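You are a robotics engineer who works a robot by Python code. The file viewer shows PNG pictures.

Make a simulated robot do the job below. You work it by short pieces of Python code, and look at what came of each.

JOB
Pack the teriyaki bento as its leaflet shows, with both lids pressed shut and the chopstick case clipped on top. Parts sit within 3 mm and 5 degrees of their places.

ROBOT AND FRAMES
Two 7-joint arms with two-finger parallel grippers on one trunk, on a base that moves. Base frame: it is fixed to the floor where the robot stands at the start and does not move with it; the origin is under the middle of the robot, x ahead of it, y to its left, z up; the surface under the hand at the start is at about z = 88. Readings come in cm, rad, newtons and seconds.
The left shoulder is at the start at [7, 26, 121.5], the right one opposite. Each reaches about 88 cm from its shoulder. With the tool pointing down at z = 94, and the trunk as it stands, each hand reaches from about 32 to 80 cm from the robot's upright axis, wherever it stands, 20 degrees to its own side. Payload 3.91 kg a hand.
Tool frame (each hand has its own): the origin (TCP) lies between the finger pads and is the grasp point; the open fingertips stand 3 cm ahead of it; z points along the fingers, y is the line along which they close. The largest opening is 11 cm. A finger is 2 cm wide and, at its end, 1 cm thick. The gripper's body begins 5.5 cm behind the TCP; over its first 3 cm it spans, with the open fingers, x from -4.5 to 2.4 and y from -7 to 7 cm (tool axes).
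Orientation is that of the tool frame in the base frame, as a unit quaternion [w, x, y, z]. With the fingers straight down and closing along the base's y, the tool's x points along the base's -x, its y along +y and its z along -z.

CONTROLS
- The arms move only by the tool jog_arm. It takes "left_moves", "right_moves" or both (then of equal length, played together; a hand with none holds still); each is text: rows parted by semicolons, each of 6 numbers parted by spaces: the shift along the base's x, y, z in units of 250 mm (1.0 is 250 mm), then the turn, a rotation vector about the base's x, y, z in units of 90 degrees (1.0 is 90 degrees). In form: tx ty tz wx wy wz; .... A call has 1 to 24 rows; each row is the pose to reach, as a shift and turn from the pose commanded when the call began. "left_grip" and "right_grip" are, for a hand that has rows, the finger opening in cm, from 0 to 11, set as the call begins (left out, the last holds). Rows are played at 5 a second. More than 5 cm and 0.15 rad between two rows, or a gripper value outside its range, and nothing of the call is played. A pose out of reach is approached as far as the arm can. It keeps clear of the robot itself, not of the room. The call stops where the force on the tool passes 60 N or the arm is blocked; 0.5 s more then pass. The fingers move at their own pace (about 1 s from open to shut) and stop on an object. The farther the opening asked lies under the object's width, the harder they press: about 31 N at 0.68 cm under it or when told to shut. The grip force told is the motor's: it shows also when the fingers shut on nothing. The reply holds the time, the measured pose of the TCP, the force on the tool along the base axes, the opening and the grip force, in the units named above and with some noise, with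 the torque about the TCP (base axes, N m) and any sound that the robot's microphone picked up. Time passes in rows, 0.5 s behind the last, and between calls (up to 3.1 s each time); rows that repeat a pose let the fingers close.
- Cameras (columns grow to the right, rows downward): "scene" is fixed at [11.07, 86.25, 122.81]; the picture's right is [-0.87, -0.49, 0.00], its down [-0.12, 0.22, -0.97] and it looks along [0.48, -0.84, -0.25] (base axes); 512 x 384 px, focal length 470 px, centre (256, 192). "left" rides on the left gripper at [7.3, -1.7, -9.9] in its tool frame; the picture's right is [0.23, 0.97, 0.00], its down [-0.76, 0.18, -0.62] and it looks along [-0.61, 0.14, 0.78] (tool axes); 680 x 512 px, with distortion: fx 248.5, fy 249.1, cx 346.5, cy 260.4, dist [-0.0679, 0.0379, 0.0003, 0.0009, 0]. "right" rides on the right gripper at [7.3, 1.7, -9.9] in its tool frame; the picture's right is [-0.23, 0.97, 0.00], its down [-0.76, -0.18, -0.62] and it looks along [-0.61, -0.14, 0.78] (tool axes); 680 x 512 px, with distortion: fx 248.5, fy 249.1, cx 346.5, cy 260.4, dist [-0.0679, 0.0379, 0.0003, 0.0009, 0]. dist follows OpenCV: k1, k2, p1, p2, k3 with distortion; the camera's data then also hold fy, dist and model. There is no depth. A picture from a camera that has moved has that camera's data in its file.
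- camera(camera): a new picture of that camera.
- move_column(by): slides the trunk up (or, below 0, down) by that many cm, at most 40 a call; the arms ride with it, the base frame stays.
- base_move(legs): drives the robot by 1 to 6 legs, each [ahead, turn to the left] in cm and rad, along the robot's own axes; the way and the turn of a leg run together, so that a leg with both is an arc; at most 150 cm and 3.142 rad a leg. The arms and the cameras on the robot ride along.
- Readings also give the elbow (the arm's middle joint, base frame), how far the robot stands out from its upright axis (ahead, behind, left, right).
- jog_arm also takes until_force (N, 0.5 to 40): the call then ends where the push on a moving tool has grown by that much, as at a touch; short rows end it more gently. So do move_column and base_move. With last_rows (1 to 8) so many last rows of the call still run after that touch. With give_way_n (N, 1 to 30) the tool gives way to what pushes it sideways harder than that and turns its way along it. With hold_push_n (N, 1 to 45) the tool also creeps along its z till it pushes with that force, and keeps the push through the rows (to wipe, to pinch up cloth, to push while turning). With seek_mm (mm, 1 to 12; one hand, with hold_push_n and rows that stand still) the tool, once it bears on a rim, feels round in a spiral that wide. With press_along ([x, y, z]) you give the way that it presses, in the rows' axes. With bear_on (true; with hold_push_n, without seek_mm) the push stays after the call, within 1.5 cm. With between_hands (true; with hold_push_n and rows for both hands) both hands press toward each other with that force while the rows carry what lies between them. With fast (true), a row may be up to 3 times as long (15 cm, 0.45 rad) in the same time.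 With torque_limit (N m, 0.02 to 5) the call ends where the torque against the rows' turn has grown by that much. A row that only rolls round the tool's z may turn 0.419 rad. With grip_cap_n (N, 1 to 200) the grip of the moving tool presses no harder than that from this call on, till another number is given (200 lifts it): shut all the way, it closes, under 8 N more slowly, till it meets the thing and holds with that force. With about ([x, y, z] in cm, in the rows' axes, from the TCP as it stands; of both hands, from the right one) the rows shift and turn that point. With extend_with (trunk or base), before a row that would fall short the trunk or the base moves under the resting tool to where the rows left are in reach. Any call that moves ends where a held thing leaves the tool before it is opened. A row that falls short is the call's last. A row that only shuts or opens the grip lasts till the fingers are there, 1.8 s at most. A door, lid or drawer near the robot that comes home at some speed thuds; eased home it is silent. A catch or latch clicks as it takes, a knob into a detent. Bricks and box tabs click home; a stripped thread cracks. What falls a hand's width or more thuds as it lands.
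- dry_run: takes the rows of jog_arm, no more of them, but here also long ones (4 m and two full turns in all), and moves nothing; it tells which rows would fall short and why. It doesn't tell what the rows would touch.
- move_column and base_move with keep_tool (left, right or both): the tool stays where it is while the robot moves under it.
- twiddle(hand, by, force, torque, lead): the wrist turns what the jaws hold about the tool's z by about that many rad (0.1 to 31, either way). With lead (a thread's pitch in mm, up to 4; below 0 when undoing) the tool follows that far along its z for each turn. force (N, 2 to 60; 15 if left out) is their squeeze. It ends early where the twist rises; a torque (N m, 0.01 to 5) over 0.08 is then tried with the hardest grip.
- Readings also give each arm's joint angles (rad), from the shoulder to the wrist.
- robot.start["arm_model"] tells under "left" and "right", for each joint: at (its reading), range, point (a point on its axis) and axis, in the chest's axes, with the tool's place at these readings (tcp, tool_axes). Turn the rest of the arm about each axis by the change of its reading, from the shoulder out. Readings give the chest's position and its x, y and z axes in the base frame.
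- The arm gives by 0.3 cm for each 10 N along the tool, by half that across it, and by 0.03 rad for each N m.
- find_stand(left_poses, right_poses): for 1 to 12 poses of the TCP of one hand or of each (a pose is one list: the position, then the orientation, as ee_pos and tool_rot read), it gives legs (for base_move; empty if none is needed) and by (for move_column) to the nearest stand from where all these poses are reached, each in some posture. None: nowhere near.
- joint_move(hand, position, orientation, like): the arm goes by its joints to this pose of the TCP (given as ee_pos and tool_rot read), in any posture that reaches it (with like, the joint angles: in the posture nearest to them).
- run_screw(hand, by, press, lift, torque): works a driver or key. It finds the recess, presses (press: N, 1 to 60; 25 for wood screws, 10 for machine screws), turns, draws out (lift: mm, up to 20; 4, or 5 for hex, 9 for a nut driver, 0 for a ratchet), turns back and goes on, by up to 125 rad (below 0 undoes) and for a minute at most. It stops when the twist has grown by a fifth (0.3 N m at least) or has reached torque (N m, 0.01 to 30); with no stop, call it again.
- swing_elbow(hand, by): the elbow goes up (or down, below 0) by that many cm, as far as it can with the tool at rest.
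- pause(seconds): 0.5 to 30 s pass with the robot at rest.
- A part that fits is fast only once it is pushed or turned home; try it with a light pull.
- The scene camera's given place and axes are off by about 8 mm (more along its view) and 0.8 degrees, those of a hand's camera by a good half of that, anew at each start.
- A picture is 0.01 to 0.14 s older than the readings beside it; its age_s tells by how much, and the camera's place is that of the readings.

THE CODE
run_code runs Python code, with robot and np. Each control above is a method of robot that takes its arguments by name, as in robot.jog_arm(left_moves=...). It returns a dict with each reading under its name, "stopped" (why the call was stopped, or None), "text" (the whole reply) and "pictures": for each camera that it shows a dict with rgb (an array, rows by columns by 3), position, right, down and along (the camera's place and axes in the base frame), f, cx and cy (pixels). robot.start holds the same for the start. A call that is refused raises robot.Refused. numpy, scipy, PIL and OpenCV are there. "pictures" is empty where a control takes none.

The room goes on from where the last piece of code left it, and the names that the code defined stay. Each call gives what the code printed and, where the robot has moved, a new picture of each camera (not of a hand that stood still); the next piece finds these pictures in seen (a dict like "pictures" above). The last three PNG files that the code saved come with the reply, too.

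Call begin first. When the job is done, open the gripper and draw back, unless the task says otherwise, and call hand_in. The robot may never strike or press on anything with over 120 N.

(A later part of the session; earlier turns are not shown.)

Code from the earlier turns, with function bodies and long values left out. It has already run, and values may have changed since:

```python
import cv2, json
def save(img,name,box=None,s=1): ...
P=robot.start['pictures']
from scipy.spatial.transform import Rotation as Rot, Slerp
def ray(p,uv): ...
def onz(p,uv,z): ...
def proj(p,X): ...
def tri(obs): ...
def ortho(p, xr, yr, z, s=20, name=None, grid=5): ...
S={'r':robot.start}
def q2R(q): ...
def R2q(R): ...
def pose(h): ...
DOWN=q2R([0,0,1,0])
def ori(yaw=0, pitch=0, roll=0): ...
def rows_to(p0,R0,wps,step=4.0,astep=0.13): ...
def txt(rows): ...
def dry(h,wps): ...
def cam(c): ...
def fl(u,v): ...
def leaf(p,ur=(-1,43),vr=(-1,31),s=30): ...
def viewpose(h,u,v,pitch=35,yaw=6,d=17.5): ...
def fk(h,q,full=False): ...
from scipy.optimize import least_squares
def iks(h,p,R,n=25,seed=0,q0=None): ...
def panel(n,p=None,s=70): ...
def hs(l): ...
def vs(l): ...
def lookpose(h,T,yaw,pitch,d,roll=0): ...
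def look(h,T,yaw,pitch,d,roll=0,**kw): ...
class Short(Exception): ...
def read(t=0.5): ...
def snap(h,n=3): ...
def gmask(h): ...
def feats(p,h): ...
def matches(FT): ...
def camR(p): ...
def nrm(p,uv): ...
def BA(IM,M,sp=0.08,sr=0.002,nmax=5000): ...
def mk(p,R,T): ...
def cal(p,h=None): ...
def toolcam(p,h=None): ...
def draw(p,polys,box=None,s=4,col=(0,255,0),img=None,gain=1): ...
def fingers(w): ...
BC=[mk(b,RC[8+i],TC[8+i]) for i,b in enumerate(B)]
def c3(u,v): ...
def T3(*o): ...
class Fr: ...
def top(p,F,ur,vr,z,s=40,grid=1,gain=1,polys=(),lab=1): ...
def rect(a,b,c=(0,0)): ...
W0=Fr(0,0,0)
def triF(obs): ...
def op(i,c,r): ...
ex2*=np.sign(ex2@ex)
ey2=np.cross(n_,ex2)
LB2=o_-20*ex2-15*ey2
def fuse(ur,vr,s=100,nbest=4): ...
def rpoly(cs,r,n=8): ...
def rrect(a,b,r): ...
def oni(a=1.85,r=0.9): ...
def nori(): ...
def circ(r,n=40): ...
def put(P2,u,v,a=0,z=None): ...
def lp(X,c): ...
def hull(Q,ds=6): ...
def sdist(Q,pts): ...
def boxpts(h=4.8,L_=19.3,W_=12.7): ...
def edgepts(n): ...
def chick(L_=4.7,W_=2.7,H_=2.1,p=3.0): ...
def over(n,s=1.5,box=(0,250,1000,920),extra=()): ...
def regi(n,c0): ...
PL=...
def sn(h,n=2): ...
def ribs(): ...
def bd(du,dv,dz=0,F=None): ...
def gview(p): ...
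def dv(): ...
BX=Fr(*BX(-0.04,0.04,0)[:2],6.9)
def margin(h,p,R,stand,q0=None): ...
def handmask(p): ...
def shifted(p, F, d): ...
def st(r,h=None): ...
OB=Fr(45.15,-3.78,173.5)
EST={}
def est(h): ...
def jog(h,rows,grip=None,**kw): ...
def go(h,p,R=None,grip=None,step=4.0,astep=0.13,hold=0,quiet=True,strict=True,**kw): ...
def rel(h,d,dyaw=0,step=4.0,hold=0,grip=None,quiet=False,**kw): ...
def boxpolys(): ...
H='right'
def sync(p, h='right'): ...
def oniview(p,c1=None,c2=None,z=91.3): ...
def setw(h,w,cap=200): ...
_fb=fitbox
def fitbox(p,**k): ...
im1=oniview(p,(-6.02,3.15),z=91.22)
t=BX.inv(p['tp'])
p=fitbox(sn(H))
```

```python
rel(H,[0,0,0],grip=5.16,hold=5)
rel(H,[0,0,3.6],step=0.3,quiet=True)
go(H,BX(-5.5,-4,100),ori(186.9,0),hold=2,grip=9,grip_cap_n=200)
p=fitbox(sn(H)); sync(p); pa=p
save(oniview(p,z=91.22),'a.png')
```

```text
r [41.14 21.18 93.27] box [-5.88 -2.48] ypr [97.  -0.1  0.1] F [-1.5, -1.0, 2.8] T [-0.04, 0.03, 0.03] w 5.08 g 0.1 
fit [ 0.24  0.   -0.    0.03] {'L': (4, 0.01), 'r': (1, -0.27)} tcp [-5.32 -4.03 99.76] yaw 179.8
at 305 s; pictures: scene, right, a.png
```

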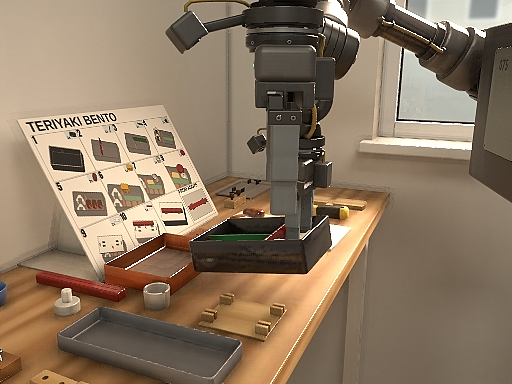

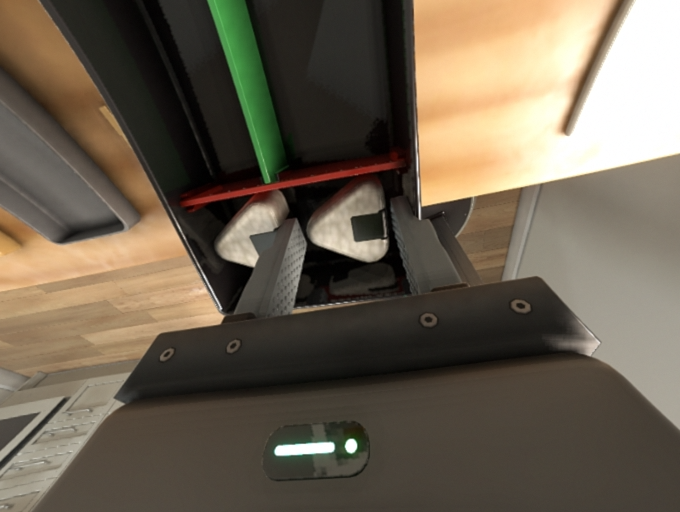

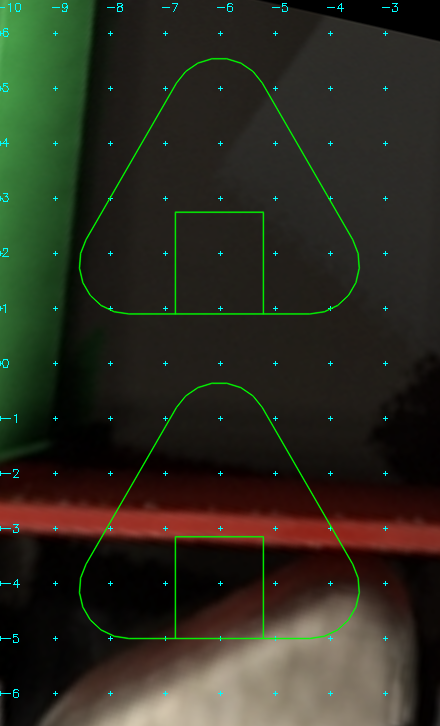

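```python
st(read(1.0))
s1=cam('scene'); l1=cam('left')
save(vs([cv2.resize(x_['rgb'][90:350,0:400],None,fx=2.6,fy=2.6,interpolation=cv2.INTER_CUBIC) for x_ in (P['scene'],s1)]),'a.png')
save(l1['rgb'],'b.png',(340,0,680,360),2)
```

```text
l [ 29.91  47.51 114.18] box [-33.37 -10.47] ypr [210.2   0.1  -0.4] F [-0.1, -0.1, 0.1] T [0.01, -0.03, 0.0] w 11.0 g 0.1 
r [39.65 20.66 99.84] box [-5.55 -4.02] ypr [186.8   0.2   0.1] F [-0.3, -0.9, -3.3] T [-0.1, 0.11, -0.02] w 5.43 g 0.2
at 308 s; pictures: scene, a.png, b.png
```

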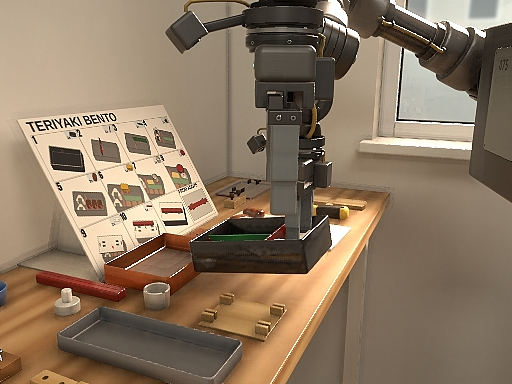

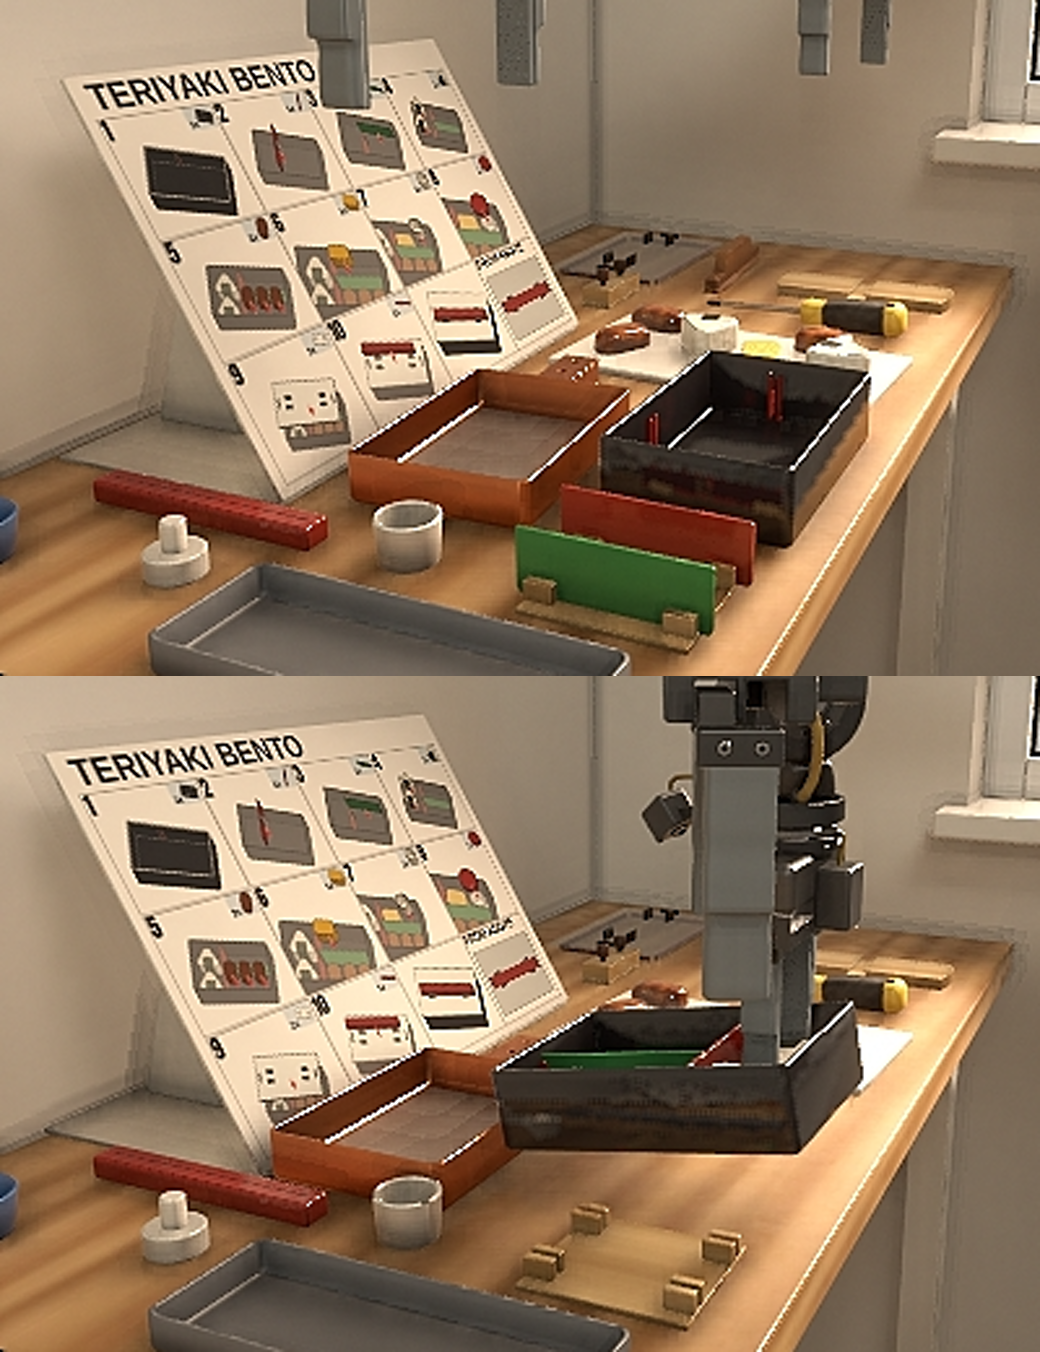

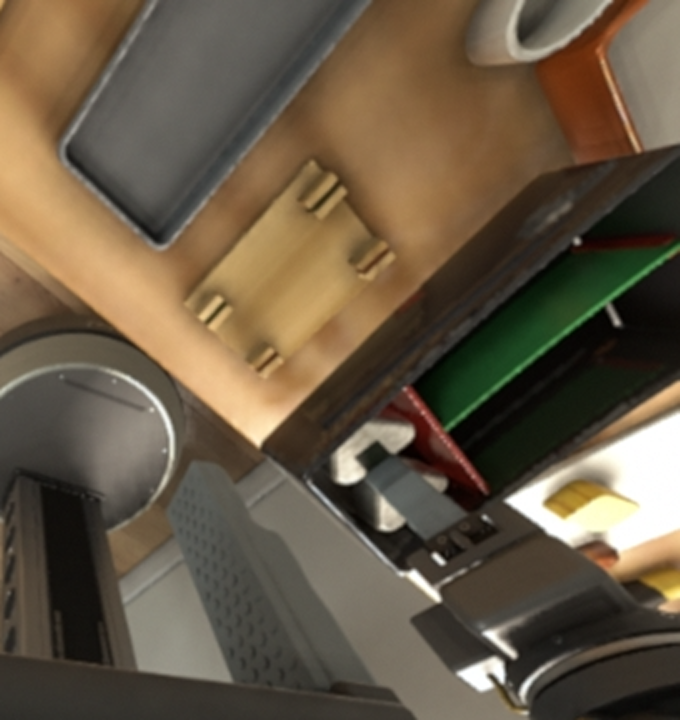

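```python
def sc(u,v,k=0): return ((u+.5)/2.6-.5,(v-676*k+.5)/2.6-.5+90)
BX0=Fr(44.276,15.592,6.9)
KP=[(BX0(-9.55,6.25,93),sc(602,437)),(BX0(-9.55,-6.25,93),sc(792,470)),(BX0(9.55,-6.25,93),sc(868,374)),(BX0(9.55,6.25,93),sc(711,353)),(BX0(-9.55,-6.25,88),sc(790,545)),
 ([47.52,36.89,92.35],sc(516,528)),([36.14,35.52,92.35],sc(714,568)),([48.36,31.36,92.35],sc(562,486)),([36.63,29.92,92.35],sc(754,523)),
 (LB2+0*ex2+29.85*ey2,sc(62,78)),(LB2+41*ex2+29.85*ey2,sc(434,40)),(LB2+41*ex2-0.3*ey2,sc(579,327)),([40.884,2.444,88.55],sc(912,356))]
KP[9]=(LB2-1*ex2+29.85*ey2,sc(62,78))
sp=P['scene']
def scam(d): return mk(sp,camR(sp)@Rot.from_rotvec(d[3:]*0.01).as_matrix(),sp['position']+d[:3])
s=least_squares(lambda d:np.r_[(proj(scam(d),np.array([k[0] for k in KP]))-np.array([k[1] for k in KP])).ravel(),d*0.5],np.zeros(6),loss='soft_l1'); print(s.x,np.abs(s.fun[:-6]).round(1))
SC=scam(s.x)
def scn(p): q=dict(SC); q['rgb']=p['rgb']; return q
pts=np.array([(9.55,6.25,5),(-9.55,6.25,5),(-9.55,-6.25,5),(9.55,6.25,0),(-9.55,6.25,0),(-9.55,-6.25,0)]); uv=np.array([sc(*k,1) for k in [(495,1068),(792,1066),(856,1003),(506,1147),(800,1152),(862,1086)]])
r1=sn(H); tp_,tR_=r1['tp'],r1['tR']
def bx(d): return Rot.from_rotvec(d[3:]).apply(pts)+d[:3]
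s=least_squares(lambda d:np.r_[(proj(SC,bx(d))-uv).ravel(),3*(tR_.inv().apply(Rot.from_rotvec(d[3:]).apply([-6,-2.4,5])+d[:3]-tp_)[1])],[45,23,93,0,0.2,0.12]); print(s.x,np.abs(s.fun).round(1))
Rb=Rot.from_rotvec(s.x[3:]); print('ZYX',Rb.as_euler('ZYX',degrees=True),'tcp in box',Rb.inv().apply(tp_-s.x[:3])); print(bx(s.x))
save(np.hstack([pa['rgb'][:330,100:480],r1['rgb'][:330,100:480]]),'a.png',None,2)
```

```text
[-0.795 -0.847 -0.444 -0.027 -0.767 -0.672] [ 0.7  1.   0.1  1.1  1.4  0.2  0.2  0.6  0.1  2.2  0.3  1.1  0.2  0.7  0.2  0.5  0.2  0.7  0.3  0.7  0.3  0.3  0.8  0.7 19.3 22.4]
[44.426 23.344 93.245  0.012  0.165  0.095] [1.1 0.  0.5 0.4 0.  1.3 0.3 0.1 0.7 0.6 1.1 1.2 0.9]
ZYX [5.553 9.422 1.139] tcp in box [-6.009 -2.078  5.65 ]
[[54.043 30.457 96.735]
 [35.289 28.634 99.862]
 [36.458 16.191 99.617]
 [53.219 30.477 91.804]
 [34.465 28.654 94.93 ]
 [35.634 16.211 94.685]]
at 311 s; pictures: scene, a.png
```

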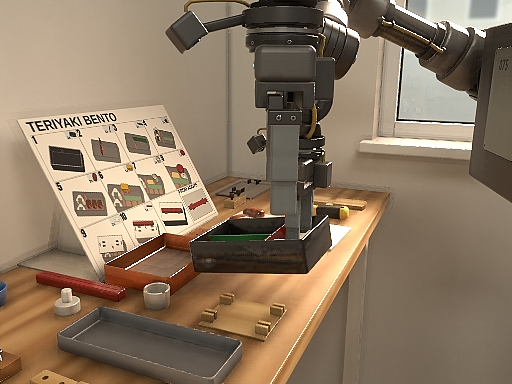

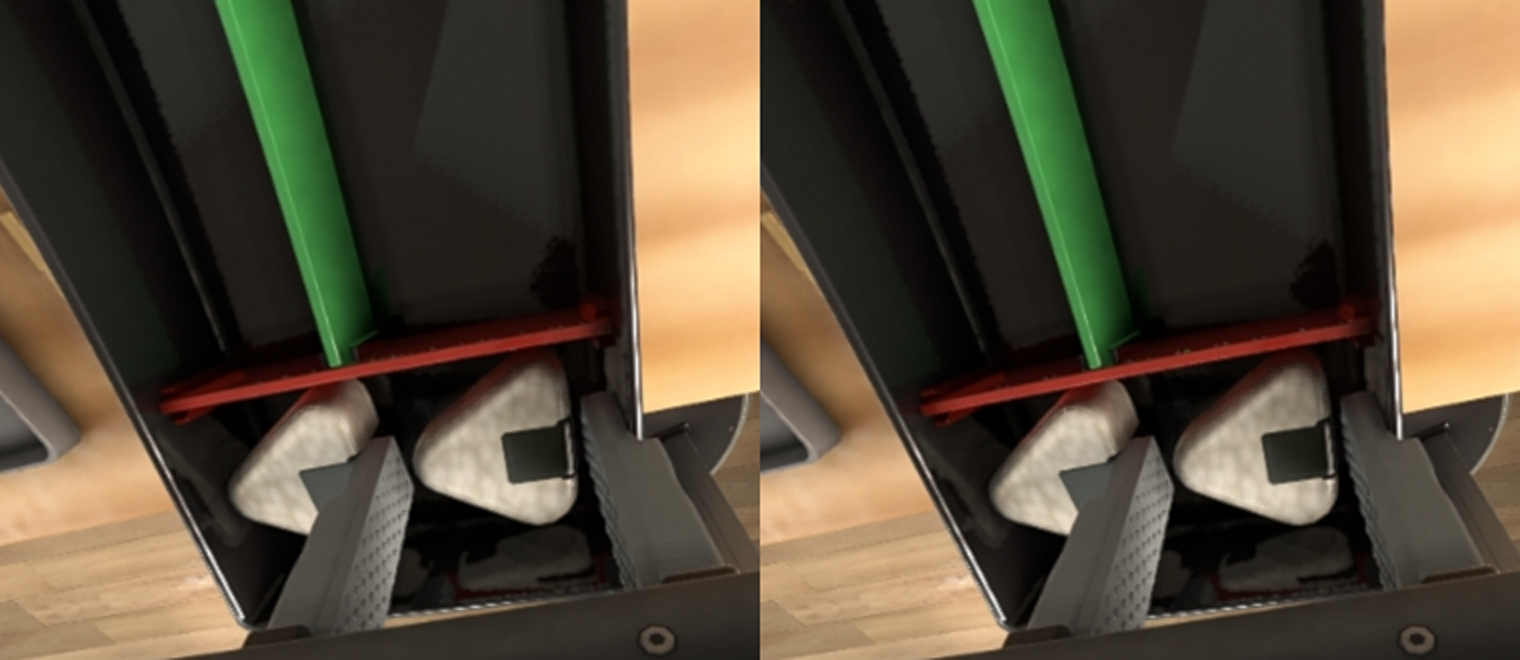

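```python
EST.pop(H,None)
Rtb=tR_.inv()*Rb; ptb=tR_.inv().apply(s.x[:3]-tp_)   # box in the tool frame
def boxtool(x,y,z,a):
    Rw=Rot.from_euler('z',a-90,degrees=True); Rt=Rw*Rtb.inv(); return np.array([x,y,z])-Rt.apply(ptb),Rt
p0,R0=est(H)
p_,R_=boxtool(44.4,23.3,94.3,95.5); print(p_,(R_*DOWN.inv()).as_euler('ZYX',degrees=True))
go(H,p_,R_,step=0.3,astep=0.015,quiet=False)
c=BX(0,0.7,0); p_,R_=boxtool(c[0],c[1],93.5,6.9); print(p_)
dry(H,[(p_,R_)])
```

```text
[38.617 20.656 99.95 ] [-173.171    9.172    1.489]
r [ 38.77  20.54 100.07] box [-5.53 -4.91] ypr [186.6  -8.8   1.2] F [0.4, 0.0, -3.4] T [-0.12, 0.17, 0.02] w 5.43 g 0.0 
[42.221 21.437 99.15 ]
every row is in reach
at 316 s; pictures: scene, right
```

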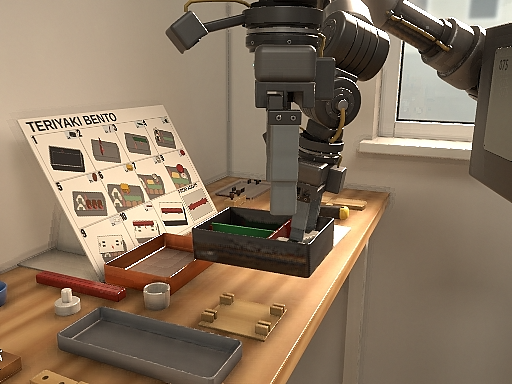

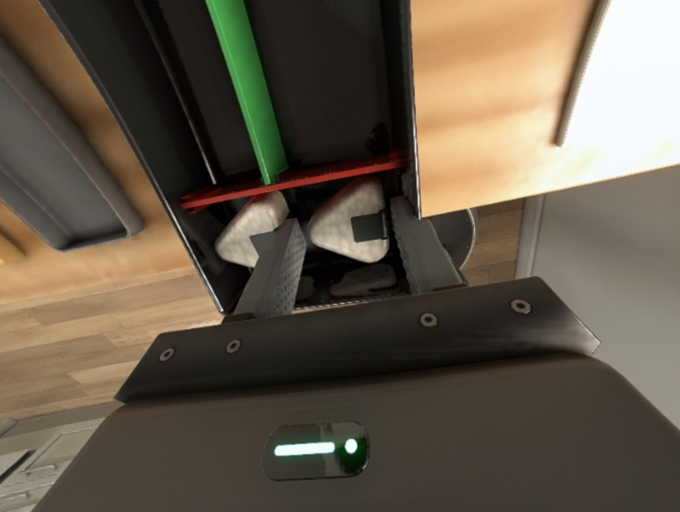

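```python
go(H,p_,R_,step=0.4,astep=0.04,quiet=False)
p_,R_=boxtool(c[0],c[1],89.3,6.9)
go(H,p_,R_,step=0.25,until_force=2.5,quiet=False)
s1=scn(cam('scene'))
BX=Fr(c[0],c[1],6.9)
save(draw(s1,[BX(put(rrect(19.4,12.8,.5),0,0,0,z)) for z in (94.3,89.3)],(190,190,370,330),5),'a.png')
```

```text
r [42.13 21.38 99.2 ] box [-5.96 -1.48] ypr [98.4 -9.2  1.7] F [-0.9, -0.3, -3.9] T [0.15, 0.12, 0.0] w 5.43 g 0.1 
r [42.33 21.39 94.95] box [-5.95 -1.28] ypr [98.5 -9.2  1.7] F [-1.2, 0.4, -3.7] T [0.16, 0.12, 0.0] w 5.43 g 0.0
at 331 s; pictures: scene, right, a.png
```

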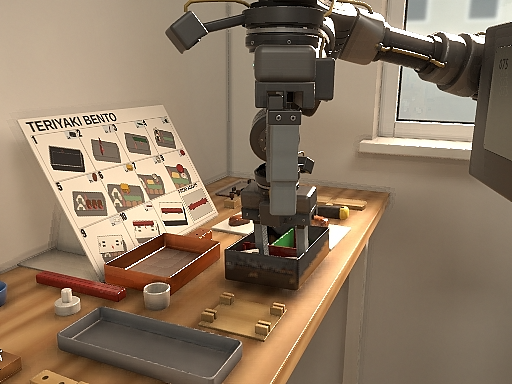

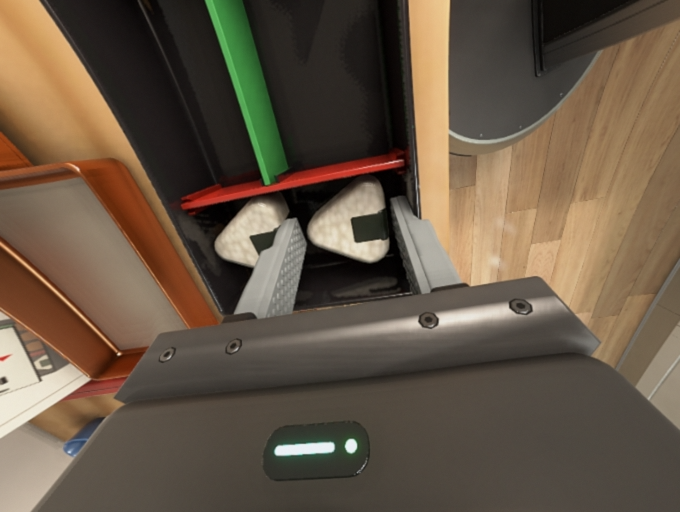

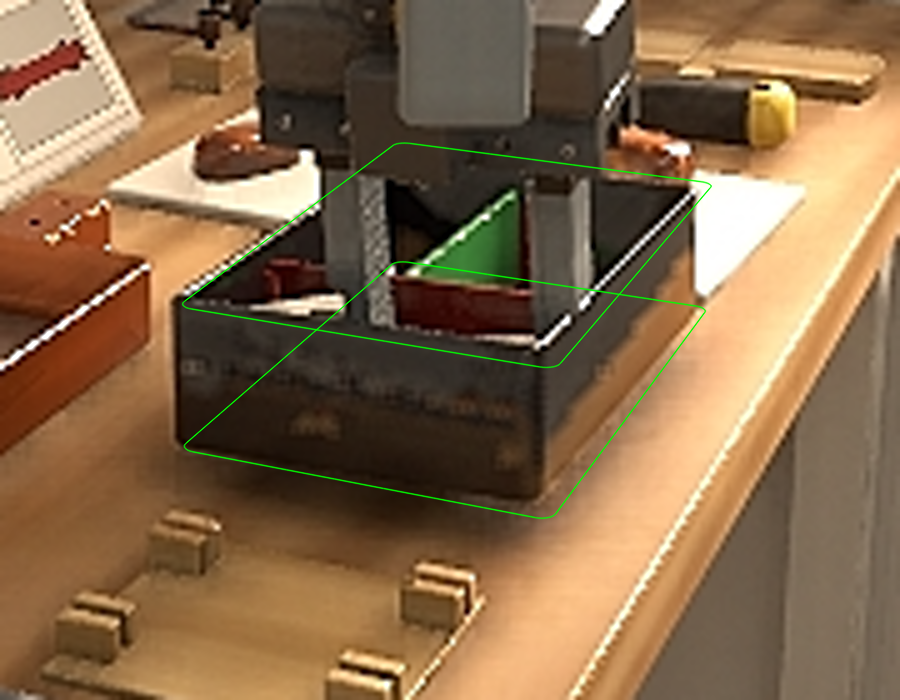

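```python
p0,R0=est(H)
go(H,p0,ori(98.3,-8.2,0),astep=0.01,hold=1)
rel(H,[0,0,-2.4],step=0.1,until_force=5)
st(read(),H)
s1=scn(cam('scene'))
save(draw(s1,[BX(put(rrect(19.4,12.8,.5),0,0,0,z)) for z in (93,88)],(190,190,370,330),4),'a.png')
```

```text
r [42.09 21.42 93.57] box [-6.01 -2.21] ypr [98.1 -9.2  0.1] F [1.5, -0.8, 0.3] T [-0.08, 0.21, 0.03] w 5.43 g 0.0 | STOP stopped in row 18 (right hand): the force on the tool changed by as mu
r [42.06 21.41 93.56] box [-6.   -2.24] ypr [98.1 -9.   0.1] F [-0.4, 1.2, 0.9] T [-0.44, 0.1, -0.01] w 5.43 g 0.0
at 339 s; pictures: scene, right, a.png
```

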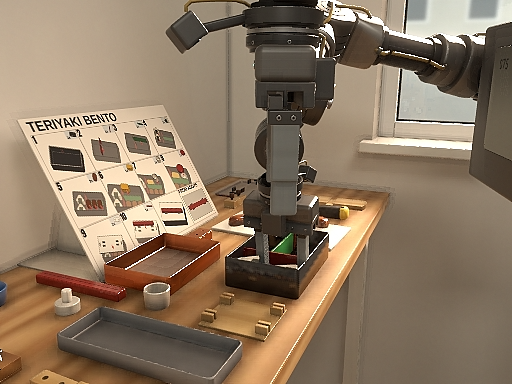

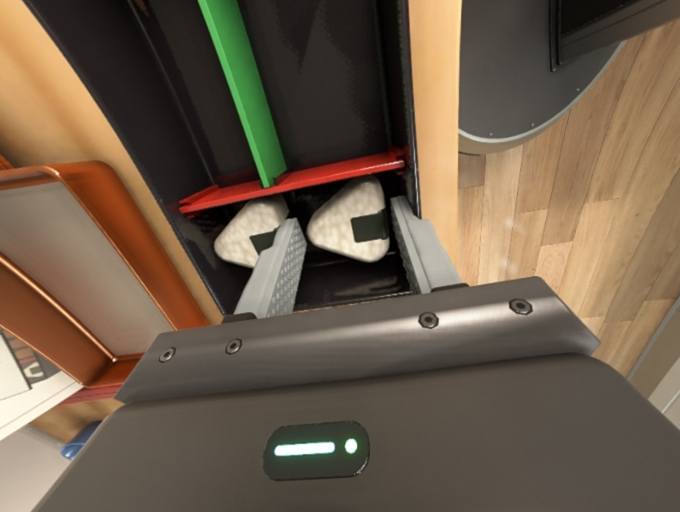

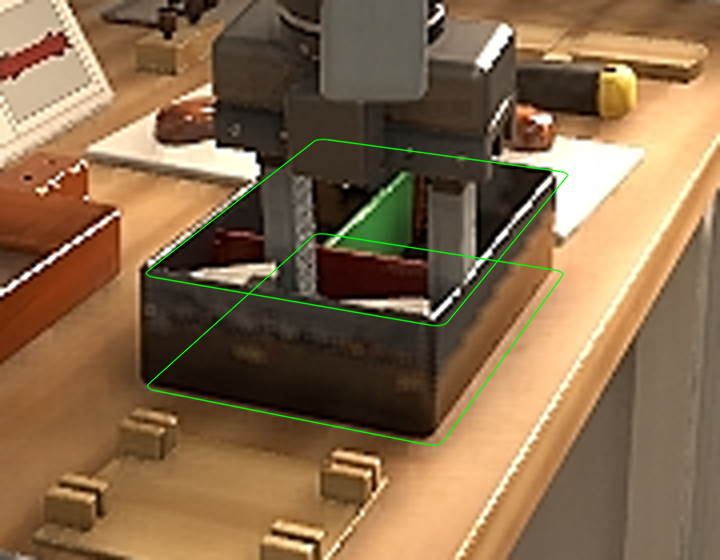

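```python
rel(H,[0,0,0],grip=4.9,hold=6,grip_cap_n=4)
st(read(1.0),H)
rel(H,[0,0,1.3],step=0.1)
st(read(1.5),H)
s1=scn(cam('scene'))
save(draw(s1,[BX(put(rrect(19.4,12.8,.5),0,0,0,z)) for z in (93,88)],(190,190,370,330),4),'a.png')
```

```text
r [42.09 21.47 93.55] box [-6.06 -2.2 ] ypr [98.5 -8.5 -0. ] F [0.6, -0.3, -0.1] T [0.0, 0.01, 0.0] w 4.9 g 1.9 
r [42.09 21.47 93.55] box [-6.06 -2.2 ] ypr [98.5 -8.5 -0.1] F [0.5, 0.2, -0.1] T [0.01, 0.05, -0.02] w 4.9 g 2.1 
r [42.16 21.42 94.97] box [-6.   -2.14] ypr [98.5 -8.5 -0.1] F [0.4, 0.7, 0.0] T [0.0, 0.02, 0.0] w 4.9 g 1.9 
r [42.12 21.42 94.96] box [-6.   -2.18] ypr [98.5 -8.5 -0.1] F [0.0, -0.2, 0.0] T [0.0, 0.0, -0.01] w 4.9 g 2.6
at 348 s; pictures: scene, right, a.png
```

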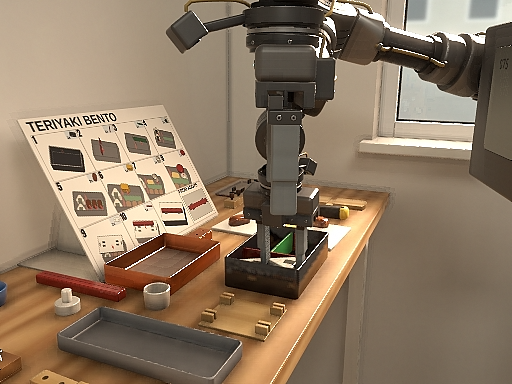

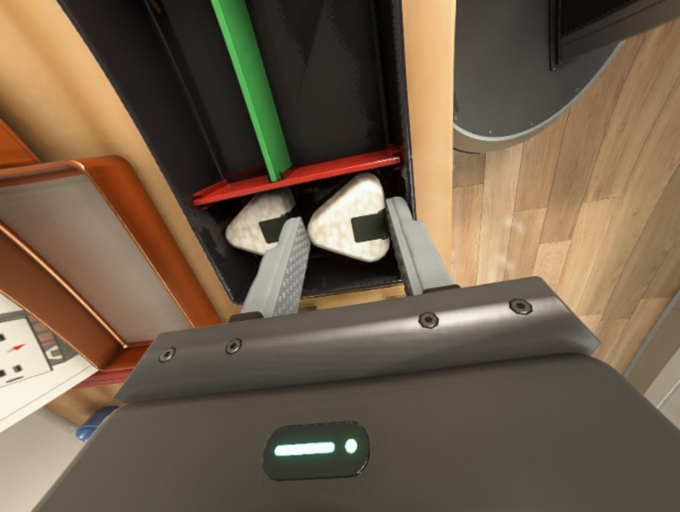

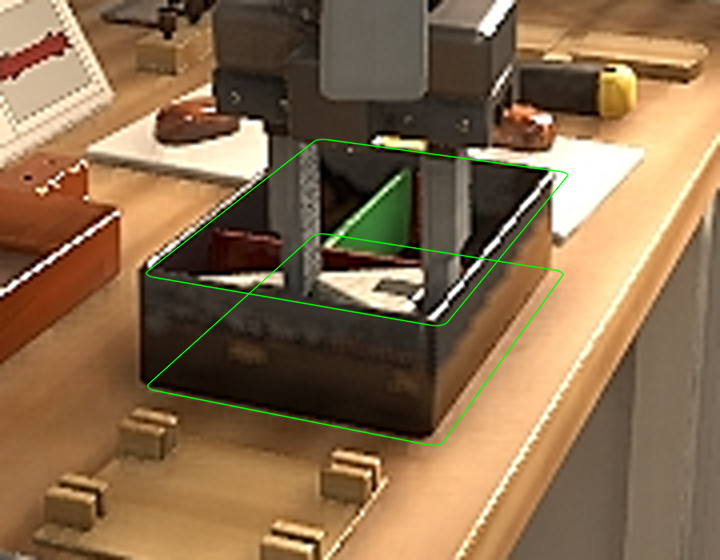

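```python
def rebox(p,**k):
    # treat the fit's shift as a move of the box
    global BX
    q=fitbox(p,verbose=False,**k); d=q['d']; F=Fr(BX.x,BX.y,BX.a-d[3]); o=F(-d[0],-d[1],0); BX=Fr(o[0],o[1],F.a); return d
p=sn(H); BX=Fr(*BX(0,0.35,0)[:2],7.2)
for w_ in (0.8,0.4): print(rebox(p,win=w_,sig=(1,1,0.035,2)),BX)
q=fitbox(p)
rel(H,[0,0,-1.7],step=0.1,until_force=2.5)
rel(H,[0,0,0],grip=5.0,hold=10)
rel(H,[0,0,1.2],step=0.06)
st(read(1.0),H)
```

```text
[-0.068  0.026 -0.043  0.247] Fr(45.336,15.693,6.95)
[-0.002  0.001 -0.047  0.06 ] Fr(45.335,15.691,6.89)
fit [ 0.    0.   -0.05  0.01] {'L': (11, 0.27), 'N': (11, 0.06), 'F': (20, 0.09), 'r': (22, 0.0), 'g': (17, -0.01)} tcp [-6.04 -2.49 94.77] yaw 91.5
r [42.31 21.39 93.51] box [-6.02 -2.32] ypr [98.5 -8.5 -0.1] F [-0.2, -0.4, -0.4] T [-0.02, 0.0, -0.01] w 4.89 g 1.2 | STOP stopped in row 15 (right hand): the force on the tool changed by as mu
r [42.28 21.35 93.59] box [-5.98 -2.35] ypr [98.5 -8.5 -0. ] F [0.5, -1.0, 0.5] T [0.0, 0.0, 0.0] w 5.17 g 0.1 
r [42.21 21.28 94.56] box [-5.92 -2.43] ypr [98.4 -8.3 -0.2] F [0.0, 0.3, -3.8] T [0.15, 0.09, -0.01] w 5.14 g 0.0 
r [42.3  21.2  94.63] box [-5.83 -2.35] ypr [98.4 -8.   0. ] F [1.6, 0.8, -4.2] T [0.16, 0.16, 0.02] w 5.14 g 0.1
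at 363 s; pictures: scene
```

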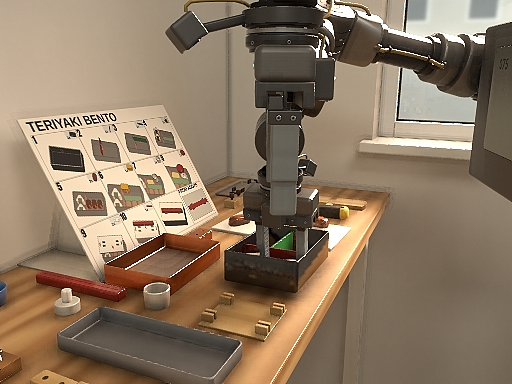

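```python
rel(H,[0,0,-1.15],step=0.08,hold=2)
rel(H,[0,0,0],grip=0,hold=8,grip_cap_n=4)
rel(H,[0,0,0],grip=5.0,hold=10)
st(read(1.0),H)
```

```text
r [42.19 21.39 93.48] box [-6.04 -2.44] ypr [98.3 -8.6 -0. ] F [-0.1, 0.9, 0.3] T [0.04, 0.0, -0.04] w 5.18 g 0.0 
r [42.18 21.43 93.47] box [-6.08 -2.44] ypr [98.2 -8.5 -0.2] F [0.3, 0.0, 0.3] T [0.01, -0.01, 0.03] w 4.84 g 3.9 
r [42.21 21.42 93.46] box [-6.06 -2.41] ypr [98.2 -8.5 -0.2] F [0.7, 0.8, -0.6] T [0.02, -0.02, -0.01] w 4.97 g 0.1 
r [42.21 21.42 93.46] box [-6.06 -2.41] ypr [98.2 -8.5 -0.2] F [0.0, -0.2, -1.0] T [-0.01, 0.0, -0.01] w 4.97 g 0.0
at 373 s; pictures: scene, right
```

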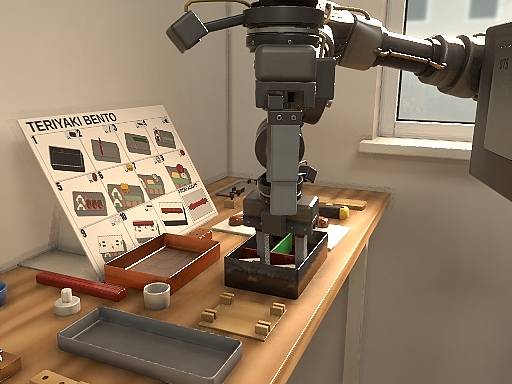

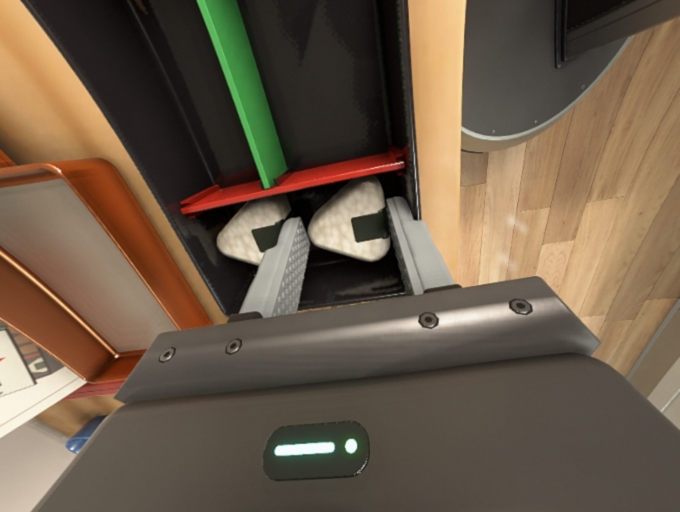

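```python
rel(H,[0,0,1.3],step=0.06)
st(read(1.5),H)
```

```text
r [42.42 21.25 94.98] box [-5.87 -2.23] ypr [98.2 -8.5 -0.2] F [0.5, 0.0, -0.6] T [0.0, 0.02, -0.01] w 4.97 g 0.1 
r [42.41 21.26 94.96] box [-5.88 -2.24] ypr [98.2 -8.5 -0.2] F [0.7, 0.0, -0.2] T [0.0, 0.0, 0.01] w 4.97 g 0.0
at 379 s; pictures: scene, right
```

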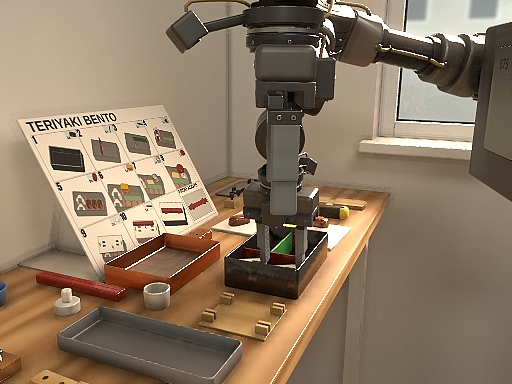

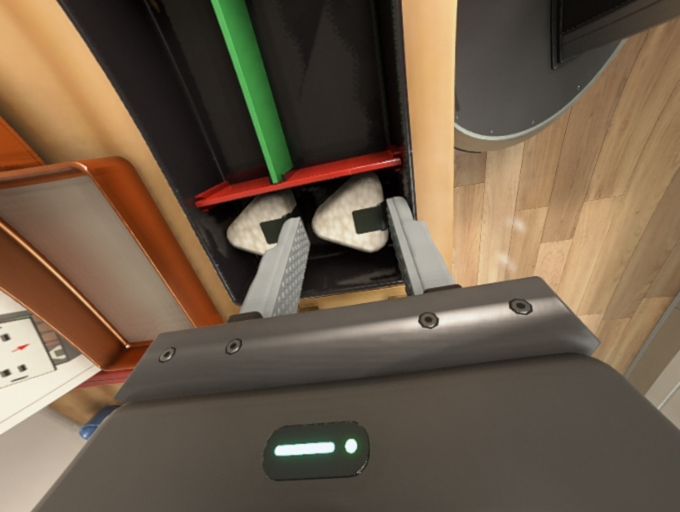

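```python
rel(H,[0,0,3.5],step=0.4)
assert S['r']['right_contact_force'][2]>-2.2
go(H,BX(-2,-3,101),ori(186.9,0),hold=2,grip=11,grip_cap_n=200)
p=sn(H); print(rebox(p,sig=(1,1,0.035,2)),BX); p=fitbox(p)
im1=top(p,BX,(-10,10),(-6.6,6.6),91.22,45,polys=[put(f(),*c) for f in (oni,nori) for c in (PL['o1'],PL['o2'])])
save(im1,'a.png')
pn=cal(look(H,[64,22,89],186,-24,32,quiet=True))
BC7=BC[7]
save(hs([top(q,W0,(-42,8),(48,80),91.5,15,grid=2,lab=2) for q in (BC7,pn)]),'b.png')
```

```text
r [42.14 21.31 98.41] box [-5.96 -2.5 ] ypr [98.3 -8.5 -0.2] F [-0.2, 0.1, -0.3] T [0.04, -0.03, 0.01] w 4.97 g 0.0 
[ 0.068 -0.158 -0.023 -0.426] Fr(45.483,15.779,7.32)
fit [-0.    0.   -0.02 -0.  ] {'L': (19, 0.05), 'R': (20, -0.0), 'N': (20, 0.0), 'F': (13, 0.0), 'r': (22, -0.06), 'g': (26, 0.0)} tcp [ -1.97  -3.22 100.75] yaw 179.7
at 389 s; pictures: scene, right, a.png, b.png
```

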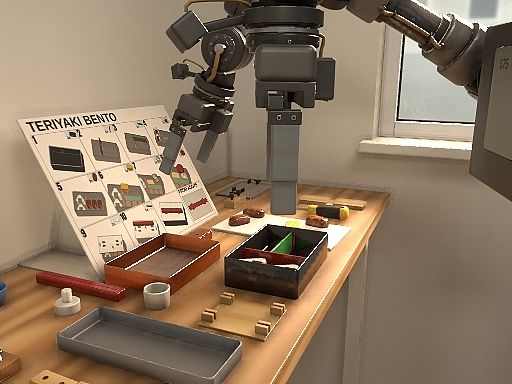

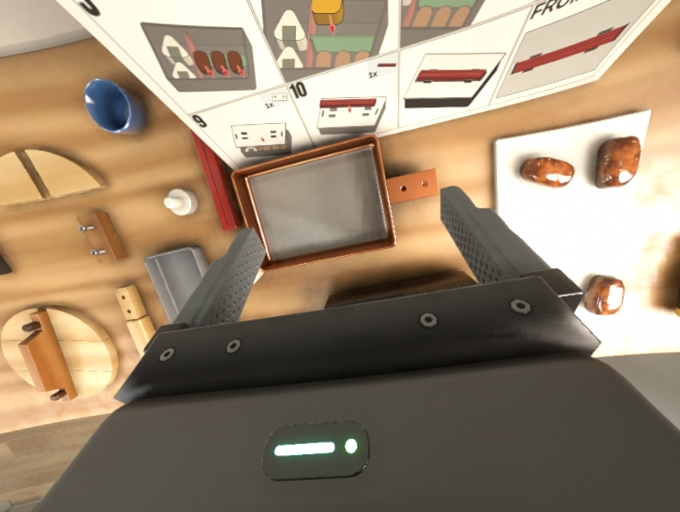

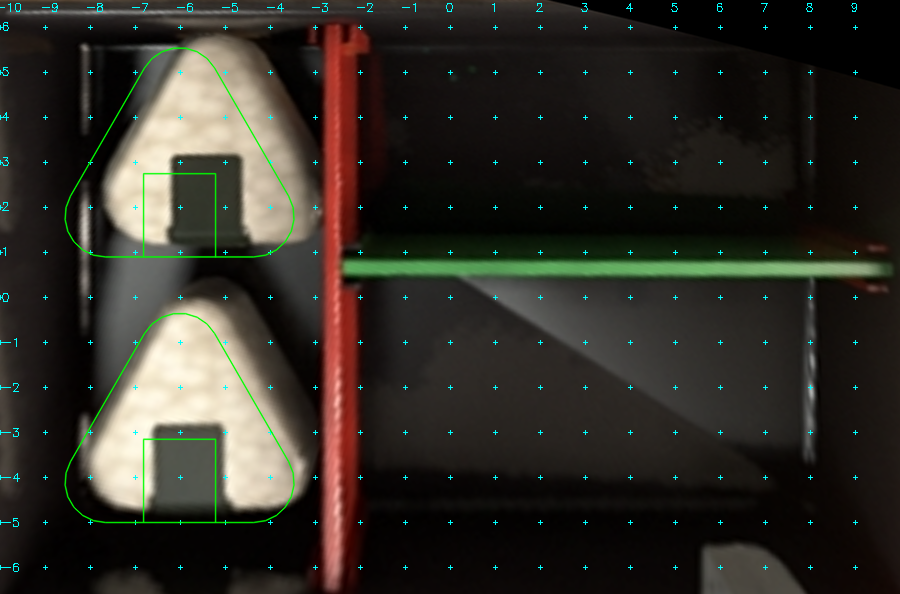

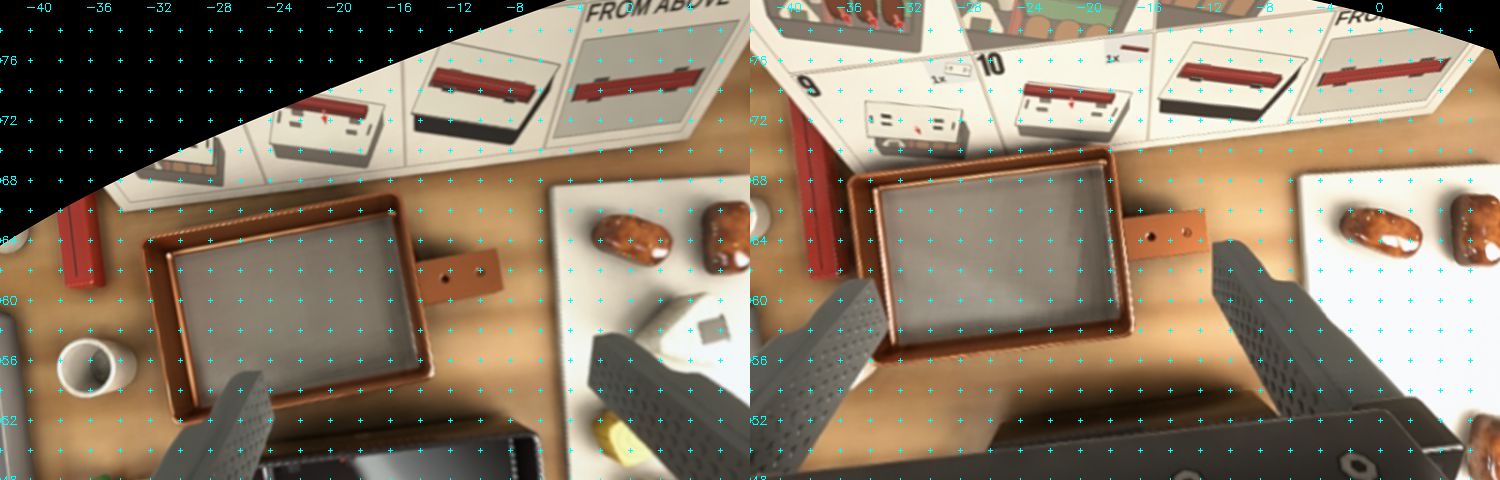

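```python
PW=Fr(56.75,25.0,6.3)
go(H,PW(0,0,101),ori(96.3,0),grip=3.2)
go(H,PW(0,0,96.5),ori(96.3,0),hold=1)
p=sn(H); print(PW.inv(p['tp']),PW.inv(p['position']))
save(top(p,PW,(-6,11),(-7,4),91.7,45),'a.png')
```

```text
[ 0.055 -0.178 96.381] [  7.444  -1.906 106.661]
at 394 s; pictures: scene, right, a.png
```

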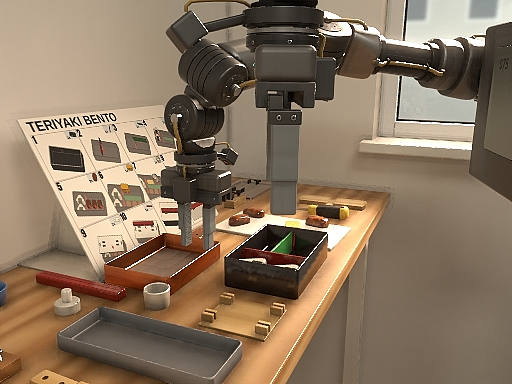

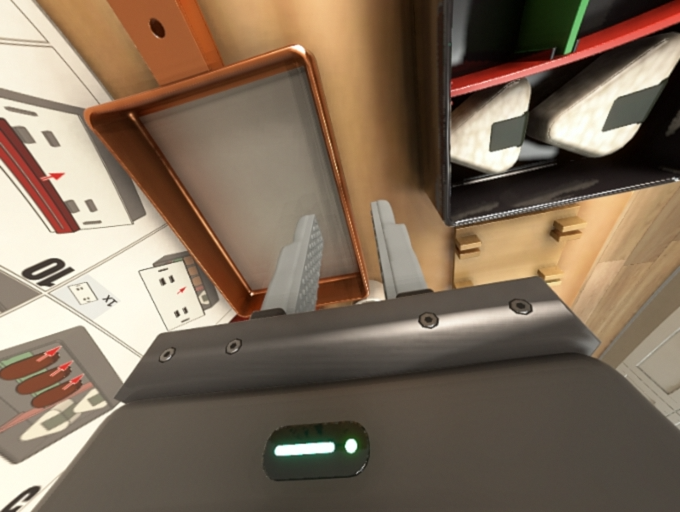

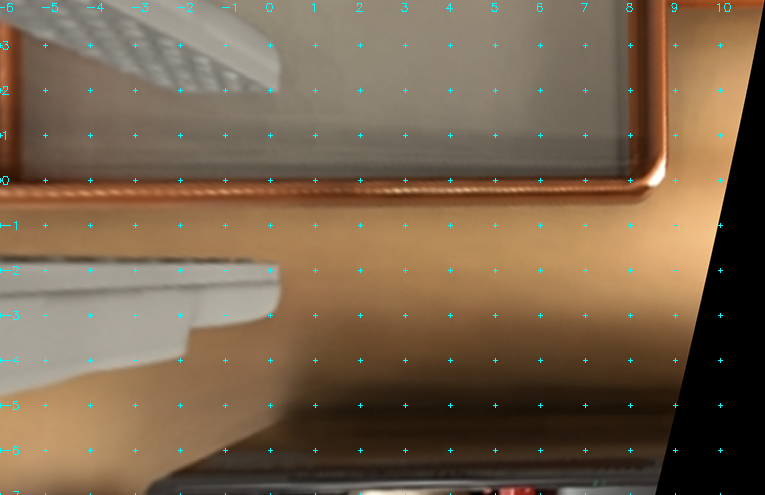

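```python
go(H,PW(0,-0.15,93.0),ori(96.7,0),step=0.6,until_force=4,quiet=False)
rel(H,[0,0,0],grip=0,hold=7,grip_cap_n=25)
go(H,[54.0,22.3,93.03],ori(99.8,0),step=0.2,astep=0.01,quiet=False,until_force=12)
rel(H,[0,0,0],grip=1.3,hold=5)
rel(H,[0,0,2.5],step=0.4)
assert S['r']['right_contact_force'][2]>-2.2
rel(H,[0,0,5],step=2,quiet=True)
pn=cal(look(H,[62,22,89],186,-24,32,grip=11,grip_cap_n=200))
save(hs([top(q,W0,(-42,-4),(48,74),91.7,14,grid=2,lab=2) for q in (BC7,pn)]),'b.png')
```

```text
r [56.63 25.19 92.84] box [-7.91 12.26] ypr [96.6 -0.2 -0.2] F [0.4, 0.3, 0.0] T [-0.03, -0.03, 0.03] w 3.13 g 0.1 
r [56.67 25.17 92.82] box [-7.89 12.29] ypr [96.6 -0.2  0. ] F [-1.6, -2.1, -0.5] T [0.22, 0.1, 0.06] w 0.28 g 31.2 
r [54.   22.21 93.06] box [-5.29  9.27] ypr [100.1  -0.    0. ] F [-0.5, 1.3, -2.2] T [-0.19, -0.03, 0.2] w 0.28 g 31.3 
r [54.09 22.31 93.05] box [-5.38  9.37] ypr [100.   -0.2   0. ] F [0.2, -0.3, 0.5] T [-0.04, -0.01, 0.04] w 1.29 g 0.1 
r [54.04 22.17 95.82] box [-5.25  9.3 ] ypr [99.8  0.   0.2] F [-0.1, -0.3, -0.2] T [0.0, 0.01, 0.01] w 1.29 g 0.0
at 412 s; pictures: scene, right, b.png
```

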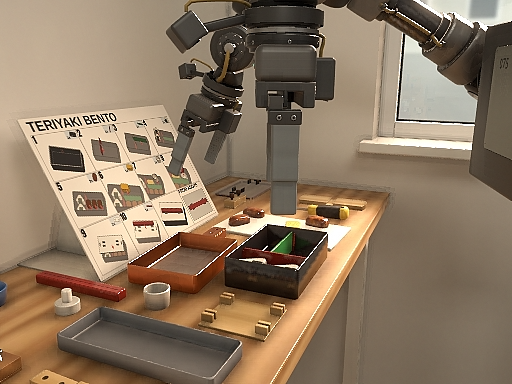

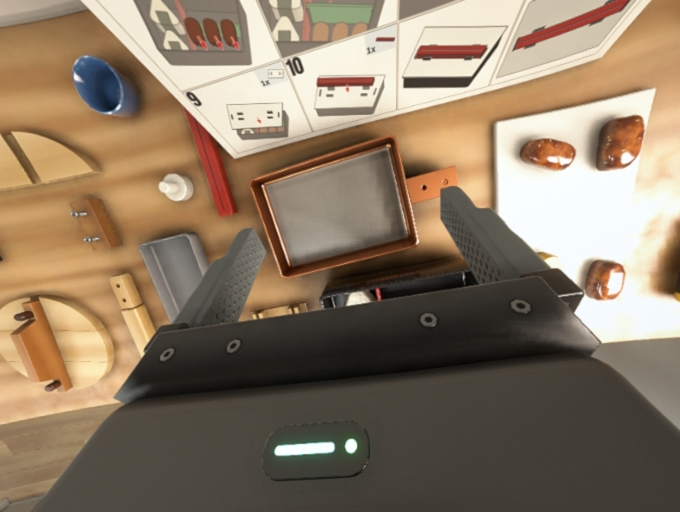

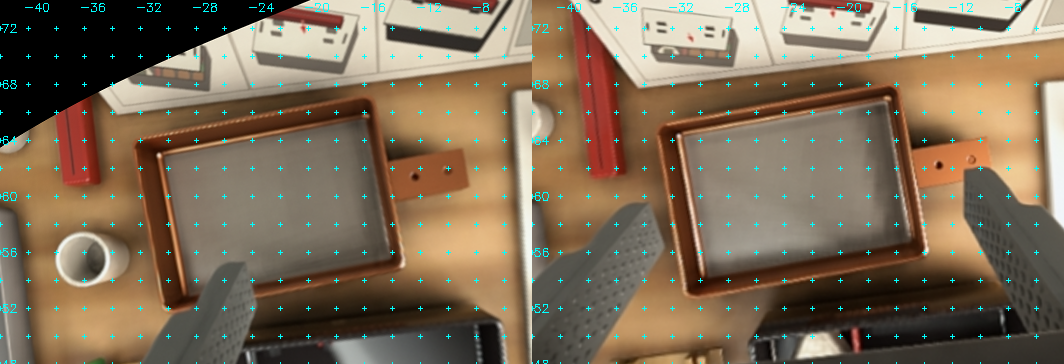

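```python
def drag(u,v,ztop,du,dv,dyaw=0,yaw=180,w=0,F=2.0):
    if abs(S['r'][H+'_grip_width']-w)>0.15: setw(H,w,200 if w>0.5 else 15)
    R=ori(BX.a+yaw,0)
    go(H,BX(u,v,max(est(H)[0][2],98)),R)
    go(H,BX(u,v,ztop+3.7),R,step=1.0,hold=1)
    p=fitbox(sn(H),verbose=False); sync(p)
    go(H,BX(u,v,ztop+3.45),R,hold=1)
    rel(H,[0,0,-1.0],step=0.05,until_force=2.0,quiet=True)
    n=max(6,int(np.hypot(du,dv)/0.05),int(abs(dyaw)/0.7)); n=min(n,18)
    rows=[np.zeros(6)]*4+[np.r_[bd(du,dv,0)*i/n/25,0,0,dyaw*i/n/90] for i in range(1,n+1)]; rows+=[rows[-1]]*2
    st(jog(H,rows,hold_push_n=F),H)
    rel(H,[0,0,1.0],step=0.3,quiet=True); rel(H,[0,0,3.5],step=1.5,quiet=True)
def check(u=-3,v=-4,z=100,yaw=180,w=9):
    go(H,BX(u,v,max(z,est(H)[0][2])),ori(BX.a+yaw,0)); go(H,BX(u,v,z),ori(BX.a+yaw,0),hold=3,grip=w,grip_cap_n=200)
    p=fitbox(sn(H)); sync(p); return p
go(H,BX(-5.8,-2.8,102),ori(187.3,0))
drag(-5.83,-2.83,91.25,-0.19,-0.32)
p=check(-7.5,-5.5); save(oniview(p,z=91.25),'a.png')
```

```text
r [41.93 21.11 94.31] box [-5.74 -2.84] ypr [187.2   0.    0.1] F [-0.7, -1.3, 0.1] T [-0.02, -0.02, 0.0] w 0.0 g 18.2 | STOP stopped in row 12 (right hand): the force on the tool changed by as mu
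r [41.6  21.21 94.26] box [-5.88 -3.16] ypr [187.2  -0.1   0.1] F [0.6, 0.6, -0.1] T [0.0, -0.01, 0.0] w 0.0 g 18.0 
fit [ 0.04  0.03 -0.03 -0.15] {'L': (22, 0.03), 'N': (17, 0.02), 'r': (18, 0.07), 'g': (22, -0.02)} tcp [-7.5  -5.5  99.71] yaw 179.9
at 433 s; pictures: scene, right, a.png
```

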